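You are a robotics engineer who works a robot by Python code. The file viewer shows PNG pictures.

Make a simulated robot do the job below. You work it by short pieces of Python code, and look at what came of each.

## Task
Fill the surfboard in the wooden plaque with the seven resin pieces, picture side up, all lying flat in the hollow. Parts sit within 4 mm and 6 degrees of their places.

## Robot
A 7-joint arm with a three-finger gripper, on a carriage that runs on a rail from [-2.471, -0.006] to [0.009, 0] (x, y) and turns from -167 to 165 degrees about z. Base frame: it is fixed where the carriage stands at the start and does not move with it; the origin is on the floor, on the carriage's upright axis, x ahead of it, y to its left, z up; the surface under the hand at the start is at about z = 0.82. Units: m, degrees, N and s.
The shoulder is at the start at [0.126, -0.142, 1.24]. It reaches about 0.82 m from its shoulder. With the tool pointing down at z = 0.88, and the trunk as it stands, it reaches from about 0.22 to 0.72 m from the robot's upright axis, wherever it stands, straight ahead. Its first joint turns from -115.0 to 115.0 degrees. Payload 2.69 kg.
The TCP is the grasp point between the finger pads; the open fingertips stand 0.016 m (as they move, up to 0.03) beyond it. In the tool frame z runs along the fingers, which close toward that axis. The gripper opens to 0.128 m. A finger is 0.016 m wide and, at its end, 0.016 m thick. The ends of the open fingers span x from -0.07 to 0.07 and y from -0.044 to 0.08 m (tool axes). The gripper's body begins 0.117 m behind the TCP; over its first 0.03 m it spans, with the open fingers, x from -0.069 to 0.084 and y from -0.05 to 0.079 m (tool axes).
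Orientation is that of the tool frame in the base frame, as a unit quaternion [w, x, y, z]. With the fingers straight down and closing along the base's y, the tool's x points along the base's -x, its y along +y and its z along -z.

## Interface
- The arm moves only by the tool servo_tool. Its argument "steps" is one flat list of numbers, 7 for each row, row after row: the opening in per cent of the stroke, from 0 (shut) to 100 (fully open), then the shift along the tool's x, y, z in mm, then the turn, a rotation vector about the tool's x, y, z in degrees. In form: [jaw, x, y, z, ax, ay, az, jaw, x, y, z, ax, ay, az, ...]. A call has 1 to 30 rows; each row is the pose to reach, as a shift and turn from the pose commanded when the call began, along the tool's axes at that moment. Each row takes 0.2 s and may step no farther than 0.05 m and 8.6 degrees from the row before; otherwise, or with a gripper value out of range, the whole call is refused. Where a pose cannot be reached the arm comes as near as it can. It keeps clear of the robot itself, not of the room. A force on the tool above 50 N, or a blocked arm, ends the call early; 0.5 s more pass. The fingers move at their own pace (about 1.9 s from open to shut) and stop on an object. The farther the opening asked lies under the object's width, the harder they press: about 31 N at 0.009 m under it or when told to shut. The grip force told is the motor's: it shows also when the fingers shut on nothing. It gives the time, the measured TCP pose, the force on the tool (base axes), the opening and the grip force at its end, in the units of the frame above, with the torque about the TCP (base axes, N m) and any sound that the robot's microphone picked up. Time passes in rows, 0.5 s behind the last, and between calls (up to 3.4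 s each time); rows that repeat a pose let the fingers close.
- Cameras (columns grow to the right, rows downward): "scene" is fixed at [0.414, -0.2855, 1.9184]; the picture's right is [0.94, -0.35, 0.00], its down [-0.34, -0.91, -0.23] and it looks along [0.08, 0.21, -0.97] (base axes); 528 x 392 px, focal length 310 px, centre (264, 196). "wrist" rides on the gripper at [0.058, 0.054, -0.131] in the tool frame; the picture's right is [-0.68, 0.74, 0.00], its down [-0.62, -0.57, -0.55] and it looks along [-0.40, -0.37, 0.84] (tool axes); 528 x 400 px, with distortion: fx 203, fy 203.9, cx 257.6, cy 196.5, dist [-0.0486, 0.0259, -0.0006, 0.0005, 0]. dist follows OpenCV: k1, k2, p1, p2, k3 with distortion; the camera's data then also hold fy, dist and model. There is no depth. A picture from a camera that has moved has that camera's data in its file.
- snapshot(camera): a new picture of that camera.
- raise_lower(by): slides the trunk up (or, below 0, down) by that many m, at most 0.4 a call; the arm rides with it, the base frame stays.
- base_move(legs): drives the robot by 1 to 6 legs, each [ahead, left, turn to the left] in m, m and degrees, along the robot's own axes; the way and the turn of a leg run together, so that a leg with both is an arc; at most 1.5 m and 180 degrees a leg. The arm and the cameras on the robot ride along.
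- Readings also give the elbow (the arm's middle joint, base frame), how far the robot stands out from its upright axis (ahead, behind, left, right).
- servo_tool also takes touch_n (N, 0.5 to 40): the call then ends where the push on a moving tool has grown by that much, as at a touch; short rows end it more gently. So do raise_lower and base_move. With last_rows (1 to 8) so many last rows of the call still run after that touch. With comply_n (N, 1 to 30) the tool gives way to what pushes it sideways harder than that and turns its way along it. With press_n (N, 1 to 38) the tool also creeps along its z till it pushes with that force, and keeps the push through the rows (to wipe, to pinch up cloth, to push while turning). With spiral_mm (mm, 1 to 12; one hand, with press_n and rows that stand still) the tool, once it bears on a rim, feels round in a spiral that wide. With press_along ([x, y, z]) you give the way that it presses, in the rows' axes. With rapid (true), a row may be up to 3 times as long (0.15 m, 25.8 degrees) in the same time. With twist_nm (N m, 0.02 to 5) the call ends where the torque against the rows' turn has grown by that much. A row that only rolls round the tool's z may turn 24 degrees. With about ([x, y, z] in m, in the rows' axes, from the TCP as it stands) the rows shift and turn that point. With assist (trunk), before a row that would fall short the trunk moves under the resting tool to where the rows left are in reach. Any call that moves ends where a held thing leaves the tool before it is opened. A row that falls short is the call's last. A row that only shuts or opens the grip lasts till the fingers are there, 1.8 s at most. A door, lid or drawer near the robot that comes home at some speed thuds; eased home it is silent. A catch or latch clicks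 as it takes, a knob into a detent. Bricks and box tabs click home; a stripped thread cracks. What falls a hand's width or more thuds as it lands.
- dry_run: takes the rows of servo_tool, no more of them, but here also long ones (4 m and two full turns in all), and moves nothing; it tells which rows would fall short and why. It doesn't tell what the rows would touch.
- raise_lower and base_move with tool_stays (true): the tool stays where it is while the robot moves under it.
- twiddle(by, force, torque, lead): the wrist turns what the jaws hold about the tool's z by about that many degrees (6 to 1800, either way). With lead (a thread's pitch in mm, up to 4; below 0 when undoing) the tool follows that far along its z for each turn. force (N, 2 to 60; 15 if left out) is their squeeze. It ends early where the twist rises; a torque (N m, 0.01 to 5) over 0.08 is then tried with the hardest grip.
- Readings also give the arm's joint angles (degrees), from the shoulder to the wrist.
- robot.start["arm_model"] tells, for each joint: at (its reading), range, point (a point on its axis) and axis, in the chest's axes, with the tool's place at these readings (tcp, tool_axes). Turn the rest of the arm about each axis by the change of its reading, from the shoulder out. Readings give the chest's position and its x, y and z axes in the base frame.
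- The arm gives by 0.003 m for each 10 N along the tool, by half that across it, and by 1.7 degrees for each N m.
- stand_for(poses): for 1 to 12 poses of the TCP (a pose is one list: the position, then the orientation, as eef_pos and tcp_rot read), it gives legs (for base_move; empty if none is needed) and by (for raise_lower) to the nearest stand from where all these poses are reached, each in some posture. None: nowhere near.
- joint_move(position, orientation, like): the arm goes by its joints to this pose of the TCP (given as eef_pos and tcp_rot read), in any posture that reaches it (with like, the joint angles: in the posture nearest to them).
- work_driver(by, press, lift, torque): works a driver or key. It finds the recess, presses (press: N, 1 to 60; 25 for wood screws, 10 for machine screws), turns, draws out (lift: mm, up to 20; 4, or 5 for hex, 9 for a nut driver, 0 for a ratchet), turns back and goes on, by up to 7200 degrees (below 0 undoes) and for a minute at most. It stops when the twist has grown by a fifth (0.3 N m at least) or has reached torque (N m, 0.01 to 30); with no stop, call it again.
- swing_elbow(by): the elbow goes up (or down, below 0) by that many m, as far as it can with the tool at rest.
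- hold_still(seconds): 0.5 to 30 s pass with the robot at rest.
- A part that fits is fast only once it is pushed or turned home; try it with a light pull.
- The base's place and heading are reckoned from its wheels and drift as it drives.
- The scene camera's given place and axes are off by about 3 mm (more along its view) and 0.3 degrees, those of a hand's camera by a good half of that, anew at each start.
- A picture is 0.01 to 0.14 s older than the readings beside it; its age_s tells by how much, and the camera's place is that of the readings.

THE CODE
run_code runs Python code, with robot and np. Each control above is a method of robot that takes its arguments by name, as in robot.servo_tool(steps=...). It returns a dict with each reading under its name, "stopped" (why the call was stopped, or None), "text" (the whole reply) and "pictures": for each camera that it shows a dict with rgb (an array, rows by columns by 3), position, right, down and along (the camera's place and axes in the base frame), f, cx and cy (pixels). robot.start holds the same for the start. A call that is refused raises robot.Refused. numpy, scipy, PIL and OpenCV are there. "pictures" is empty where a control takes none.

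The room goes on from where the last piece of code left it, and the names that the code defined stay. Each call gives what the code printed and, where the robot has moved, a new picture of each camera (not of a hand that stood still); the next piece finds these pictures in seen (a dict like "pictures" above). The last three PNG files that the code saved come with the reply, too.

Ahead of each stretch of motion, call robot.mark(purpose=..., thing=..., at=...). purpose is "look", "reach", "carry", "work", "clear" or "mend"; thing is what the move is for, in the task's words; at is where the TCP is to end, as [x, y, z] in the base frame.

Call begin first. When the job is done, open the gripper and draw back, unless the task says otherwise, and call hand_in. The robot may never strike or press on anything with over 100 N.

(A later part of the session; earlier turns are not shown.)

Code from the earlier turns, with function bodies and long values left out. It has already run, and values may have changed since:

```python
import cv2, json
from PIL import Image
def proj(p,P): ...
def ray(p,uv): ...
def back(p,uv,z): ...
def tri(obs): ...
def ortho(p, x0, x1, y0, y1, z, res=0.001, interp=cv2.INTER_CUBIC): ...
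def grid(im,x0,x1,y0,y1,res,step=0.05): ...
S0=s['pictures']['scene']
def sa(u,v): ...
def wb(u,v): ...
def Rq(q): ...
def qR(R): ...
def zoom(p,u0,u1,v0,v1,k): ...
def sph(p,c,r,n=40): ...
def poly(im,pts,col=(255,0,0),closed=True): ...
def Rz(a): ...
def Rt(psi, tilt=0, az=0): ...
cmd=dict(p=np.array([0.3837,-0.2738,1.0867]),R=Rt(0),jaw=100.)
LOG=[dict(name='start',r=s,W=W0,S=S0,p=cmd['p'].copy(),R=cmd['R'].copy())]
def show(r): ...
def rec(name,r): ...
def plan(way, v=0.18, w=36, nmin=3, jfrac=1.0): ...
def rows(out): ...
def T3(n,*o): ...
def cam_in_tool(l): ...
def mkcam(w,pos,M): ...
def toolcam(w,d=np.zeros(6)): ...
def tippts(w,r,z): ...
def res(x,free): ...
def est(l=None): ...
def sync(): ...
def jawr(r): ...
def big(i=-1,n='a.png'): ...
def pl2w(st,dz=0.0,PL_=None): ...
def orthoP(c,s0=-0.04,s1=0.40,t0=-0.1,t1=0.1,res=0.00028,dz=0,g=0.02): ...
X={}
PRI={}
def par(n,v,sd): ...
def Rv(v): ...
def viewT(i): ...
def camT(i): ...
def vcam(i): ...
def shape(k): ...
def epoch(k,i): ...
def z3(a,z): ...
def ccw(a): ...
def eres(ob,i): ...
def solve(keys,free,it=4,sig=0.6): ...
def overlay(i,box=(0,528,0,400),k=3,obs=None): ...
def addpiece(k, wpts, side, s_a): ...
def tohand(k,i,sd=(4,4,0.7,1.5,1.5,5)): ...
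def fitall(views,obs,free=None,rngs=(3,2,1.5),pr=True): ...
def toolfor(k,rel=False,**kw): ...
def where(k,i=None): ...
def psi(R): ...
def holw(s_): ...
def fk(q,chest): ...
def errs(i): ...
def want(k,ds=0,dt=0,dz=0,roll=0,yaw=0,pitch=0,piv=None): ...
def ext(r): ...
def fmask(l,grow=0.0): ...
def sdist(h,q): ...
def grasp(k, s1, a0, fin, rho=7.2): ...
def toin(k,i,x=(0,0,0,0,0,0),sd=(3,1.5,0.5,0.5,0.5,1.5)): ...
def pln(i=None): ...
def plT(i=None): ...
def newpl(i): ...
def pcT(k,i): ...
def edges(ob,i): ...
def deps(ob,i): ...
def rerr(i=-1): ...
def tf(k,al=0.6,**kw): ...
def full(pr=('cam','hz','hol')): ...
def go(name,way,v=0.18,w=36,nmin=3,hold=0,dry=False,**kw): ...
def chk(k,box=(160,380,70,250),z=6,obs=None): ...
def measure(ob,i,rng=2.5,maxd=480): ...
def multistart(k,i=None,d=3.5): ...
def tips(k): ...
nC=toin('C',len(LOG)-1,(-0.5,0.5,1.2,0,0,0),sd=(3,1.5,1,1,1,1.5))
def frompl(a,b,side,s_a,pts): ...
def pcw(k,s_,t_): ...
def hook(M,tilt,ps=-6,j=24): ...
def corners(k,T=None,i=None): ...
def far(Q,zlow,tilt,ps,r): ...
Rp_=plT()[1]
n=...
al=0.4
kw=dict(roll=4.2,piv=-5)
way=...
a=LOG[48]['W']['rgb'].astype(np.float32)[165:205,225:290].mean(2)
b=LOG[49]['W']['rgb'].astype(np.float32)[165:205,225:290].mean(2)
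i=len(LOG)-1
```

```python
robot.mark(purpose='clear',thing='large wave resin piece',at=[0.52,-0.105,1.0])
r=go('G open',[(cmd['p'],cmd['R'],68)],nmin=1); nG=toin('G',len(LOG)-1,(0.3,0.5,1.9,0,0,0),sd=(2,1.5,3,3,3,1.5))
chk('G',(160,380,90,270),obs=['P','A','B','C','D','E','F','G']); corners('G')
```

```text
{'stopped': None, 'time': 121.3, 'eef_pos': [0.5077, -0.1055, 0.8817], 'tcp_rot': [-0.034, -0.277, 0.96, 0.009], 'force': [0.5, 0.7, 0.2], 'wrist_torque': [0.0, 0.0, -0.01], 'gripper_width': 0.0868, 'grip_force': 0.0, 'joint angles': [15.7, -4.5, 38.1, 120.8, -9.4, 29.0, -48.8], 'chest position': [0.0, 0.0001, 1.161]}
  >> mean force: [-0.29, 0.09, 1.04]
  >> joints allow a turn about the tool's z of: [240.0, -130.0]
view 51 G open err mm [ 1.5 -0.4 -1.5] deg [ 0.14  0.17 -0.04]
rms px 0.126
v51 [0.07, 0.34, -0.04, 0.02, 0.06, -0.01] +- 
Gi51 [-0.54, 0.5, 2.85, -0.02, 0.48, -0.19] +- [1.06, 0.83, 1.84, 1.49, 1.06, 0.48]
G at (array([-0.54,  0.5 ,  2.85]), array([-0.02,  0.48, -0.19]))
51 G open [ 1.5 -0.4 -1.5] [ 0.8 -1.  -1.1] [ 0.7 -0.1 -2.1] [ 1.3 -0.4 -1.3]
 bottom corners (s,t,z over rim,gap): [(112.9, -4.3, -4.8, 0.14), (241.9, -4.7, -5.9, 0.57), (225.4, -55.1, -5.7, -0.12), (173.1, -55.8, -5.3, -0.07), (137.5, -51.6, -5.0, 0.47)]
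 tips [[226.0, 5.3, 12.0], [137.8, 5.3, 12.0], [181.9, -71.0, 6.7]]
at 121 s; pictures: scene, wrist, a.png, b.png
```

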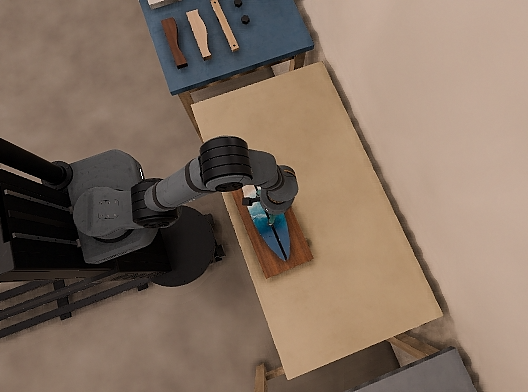

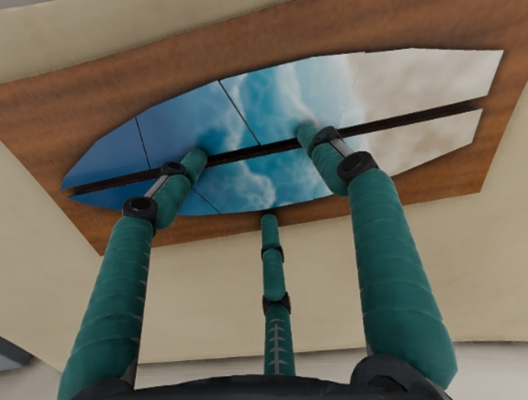

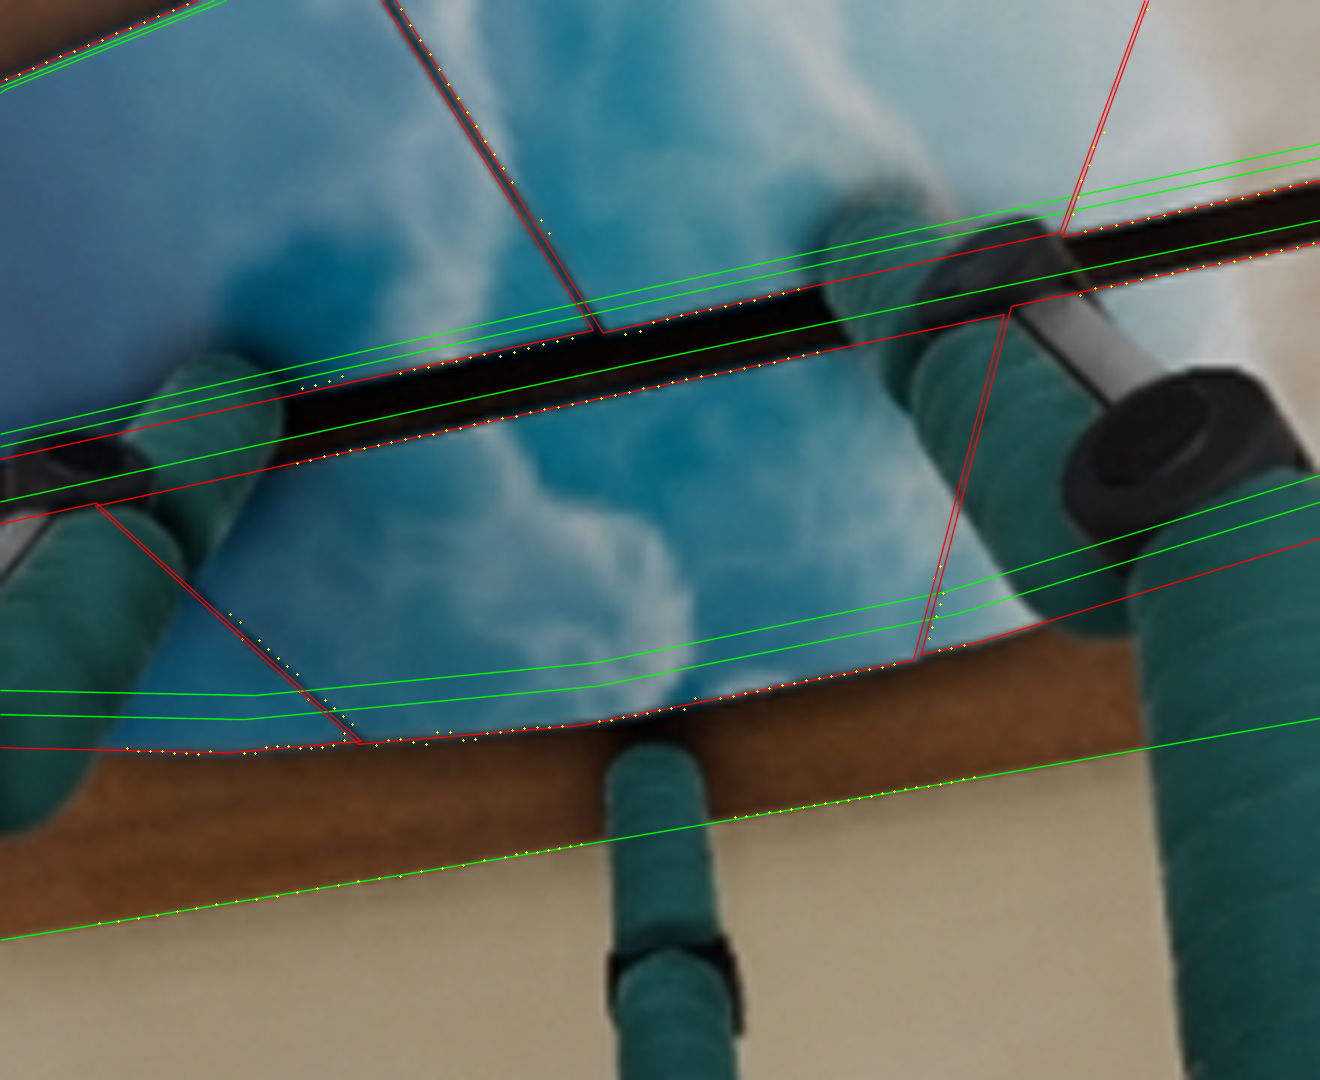

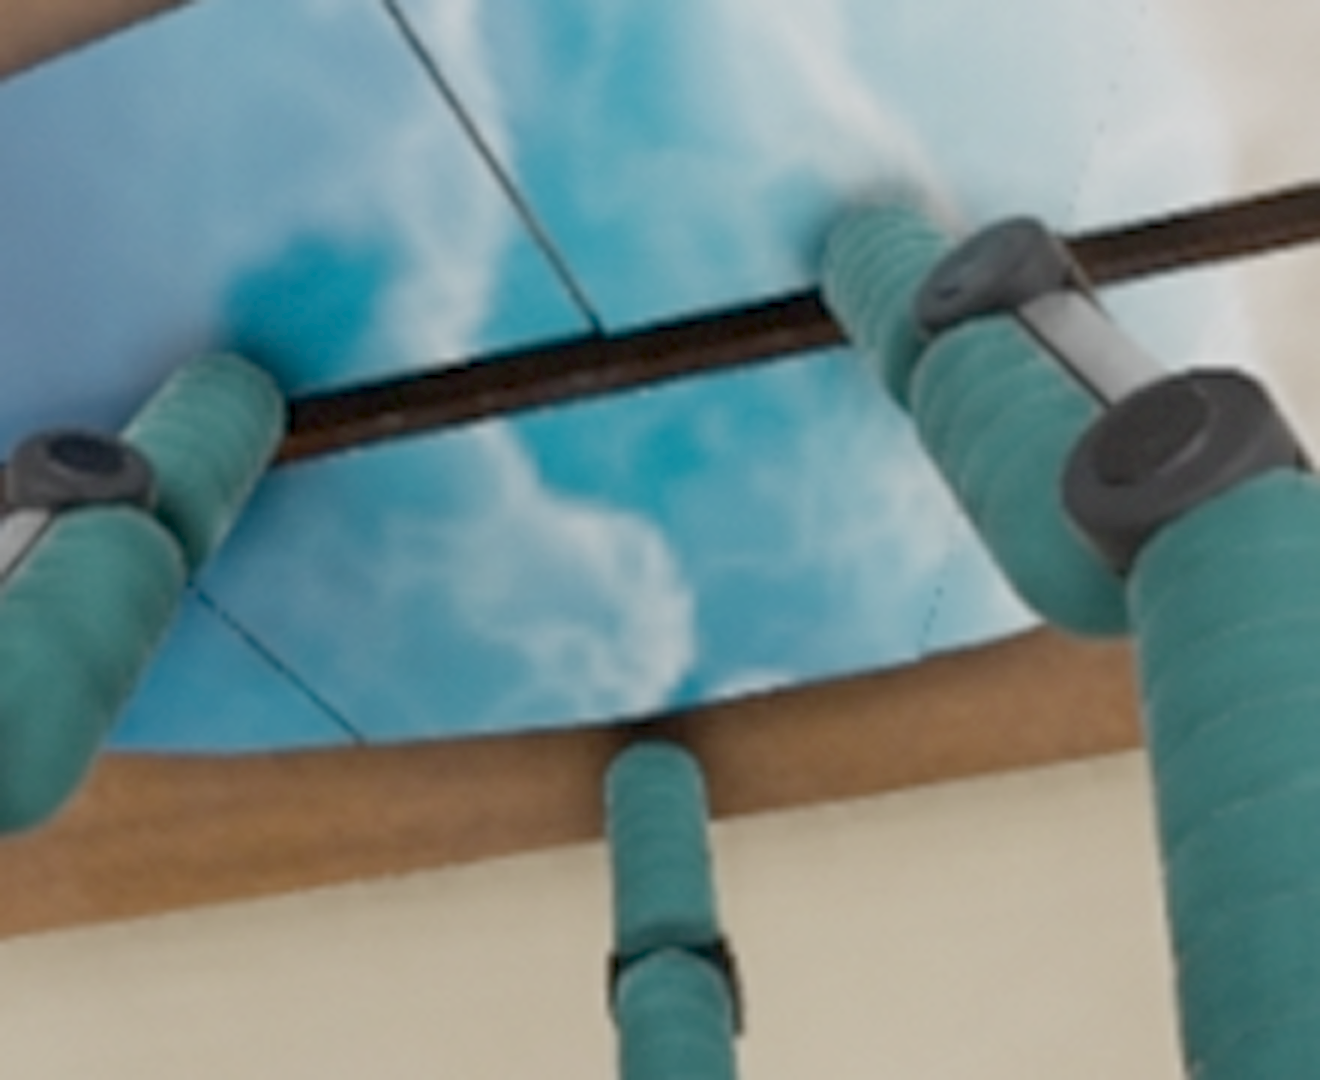

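```python
robot.mark(purpose='clear',thing='surfboard plaque',at=[0.40,-0.11,0.99])
r=go('away',[(cmd['p']+[0,0,0.028],cmd['R'],68),([0.475,-0.107,0.96],Rt(32,4,0),100),([0.40,-0.11,0.99],Rt(32,4,0),100)],v=0.12,hold=1)
PRI[nG][1][2:5]=2
full(('cam','hz'))
for k in 'BEAFCGD': print(k,where(k))
Image.fromarray(overlay(len(LOG)-1,(90,440,130,310),4)).save('a.png'); Image.fromarray(zoom(LOG[-1]['W'],90,440,130,310,4)[0]).save('b.png')
Image.fromarray(np.hstack([zoom(c,200,340,135,295,5)[0] for c in (S0,LOG[-1]['S'])])).save('c.png')
```

```text
{'stopped': None, 'time': 124.0, 'eef_pos': [0.4009, -0.1117, 0.9876], 'tcp_rot': [0.034, -0.277, 0.96, -0.008], 'force': [0.4, 0.2, 0.6], 'wrist_torque': [0.04, 0.02, -0.01], 'gripper_width': 0.1275, 'grip_force': 0.0, 'joint angles': [36.9, -31.8, 2.2, 146.5, -6.9, 31.6, -46.3], 'chest position': [0.0005, -0.0004, 1.1632]}
  >> joints allow a turn about the tool's z of: [220.0, -130.0]
view 52 away err mm [ 0.9 -1.7 -2.4] deg [0.19 0.   0.2 ]
cam [1.16, 0.48, 2.27, 0.1, -0.27, -0.07]
hz [819.74, 16.01, 7.66]
pl [492.92, -287.96, 843.57, 92.21]
pl8 [492.83, -288.04, 844.26, 92.2]
v52 [0.11, -0.37, 0.53, 0.02, 0.02, 0.02]
Di49 [0.52, 0.96, 1.81, -0.34, 0.08, -0.02]
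Bi15 [-0.62, -0.01, 1.86, 0.39, 0.37, 0.4]
Ci49 [-0.88, 0.7, 2.09, -0.32, 0.27, -0.14]
Fi33 [-1.1, -0.81, 1.91, -0.49, 0.0, 0.5]
Ei44 [-0.09, -0.12, 1.92, 0.22, -0.92, -0.4]
Gi51 [-0.78, 0.09, 1.9, -0.77, 0.33, -0.14]
Ai40 [0.43, -0.73, 1.94, -0.86, 0.66, 0.29]
B (array([-0.62, -0.01,  1.86]), array([0.39, 0.37, 0.4 ]))
E (array([-0.09, -0.12,  1.92]), array([ 0.22, -0.93, -0.4 ]))
A (array([ 0.43, -0.73,  1.94]), array([-0.86,  0.65,  0.29]))
F (array([-1.1 , -0.81,  1.91]), array([-0.49, -0.  ,  0.5 ]))
C (array([-0.88,  0.7 ,  2.09]), array([-0.32,  0.27, -0.14]))
G (array([-0.78,  0.09,  1.9 ]), array([-0.77,  0.34, -0.14]))
D (array([0.52, 0.96, 1.81]), array([-0.34,  0.08, -0.02]))
at 124 s; pictures: scene, wrist, a.png, b.png, c.png
```

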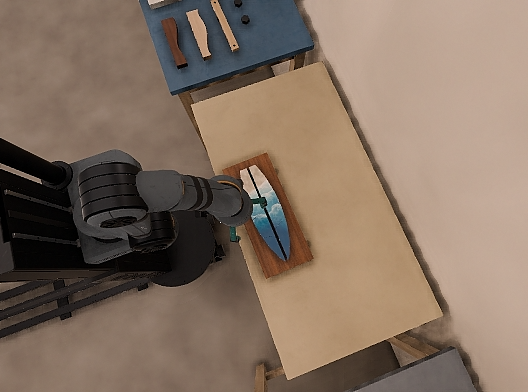

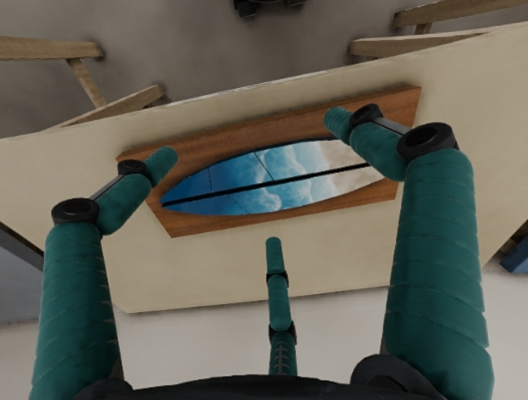

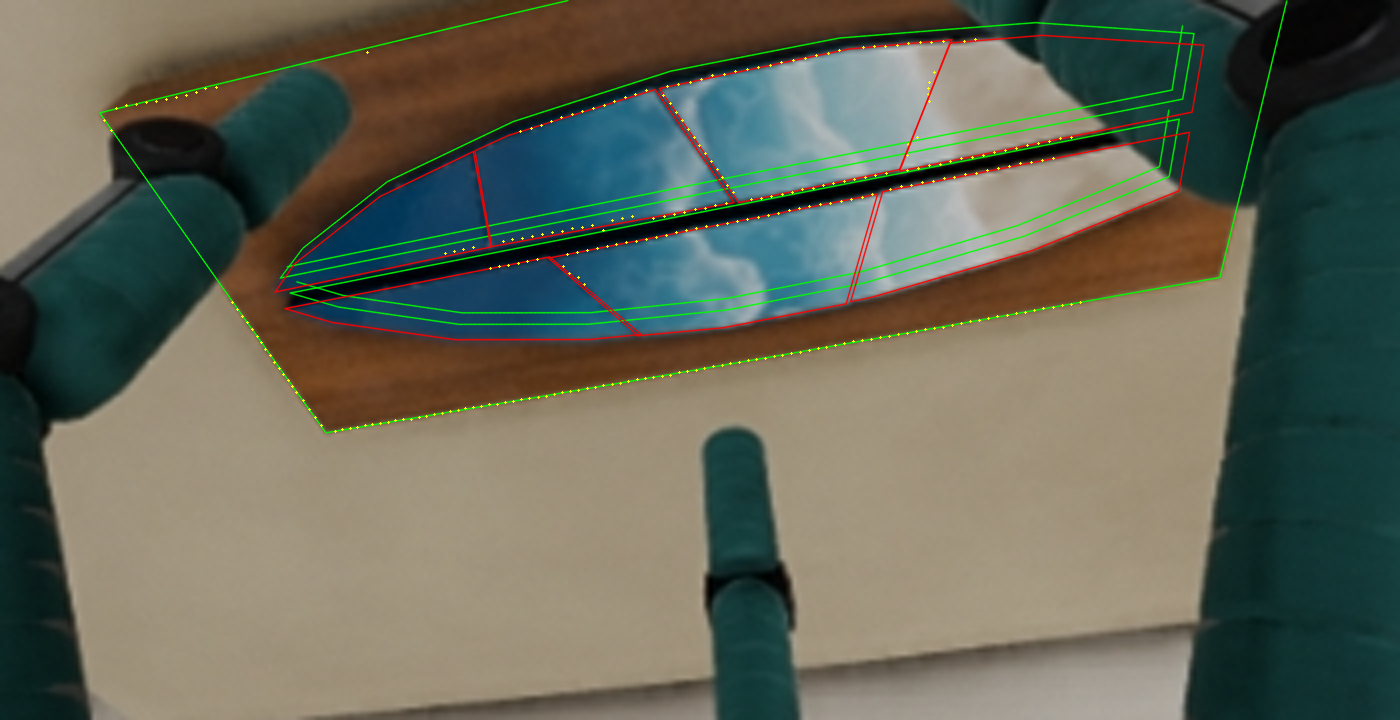

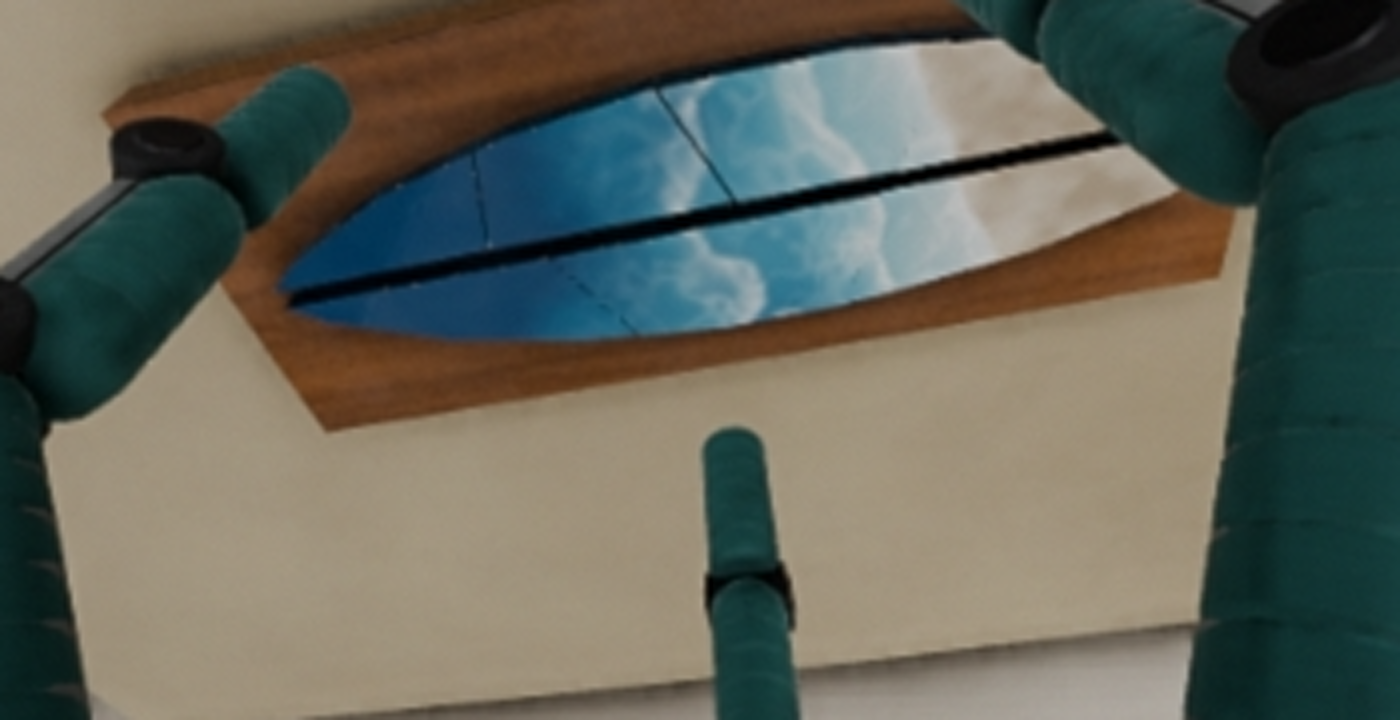

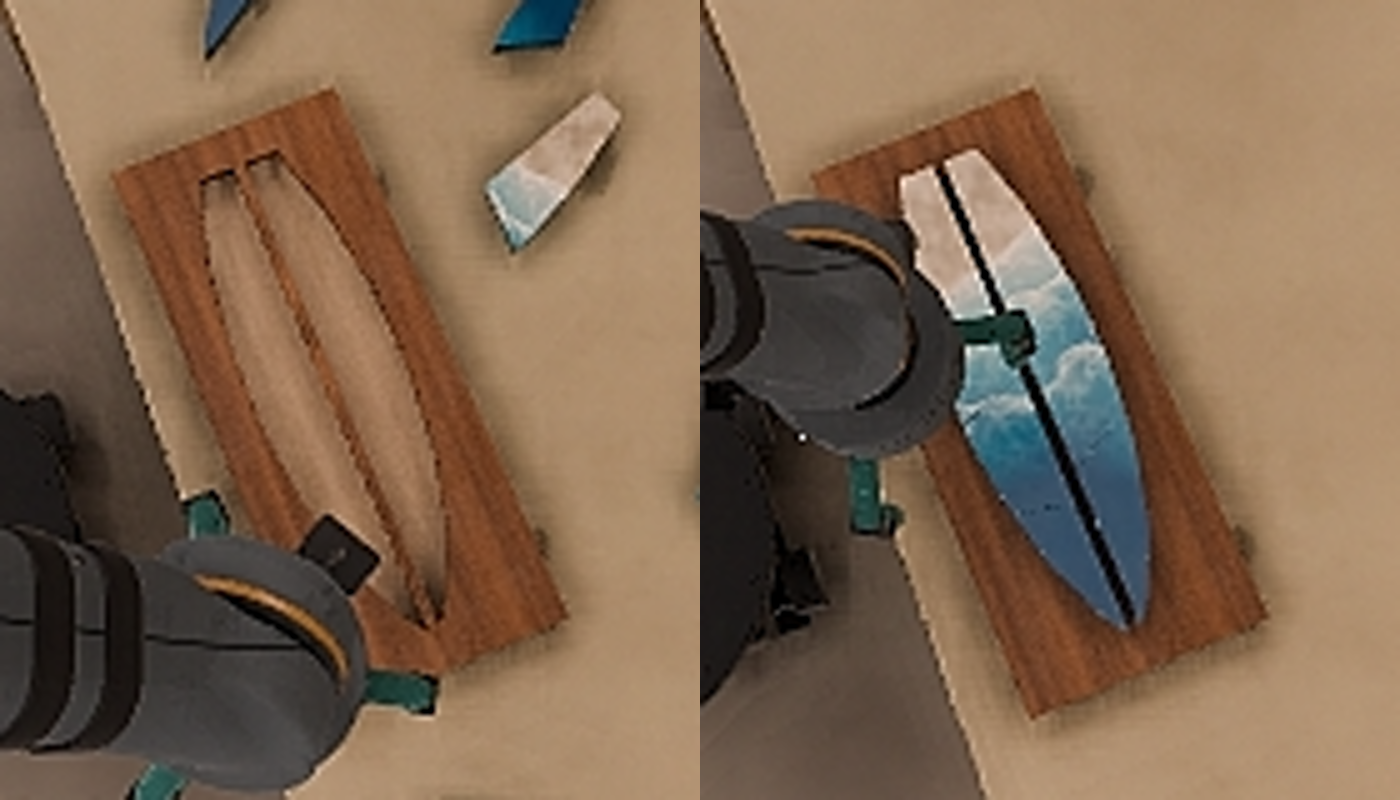

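Request:
hand_in()

```text
Handed in.
```

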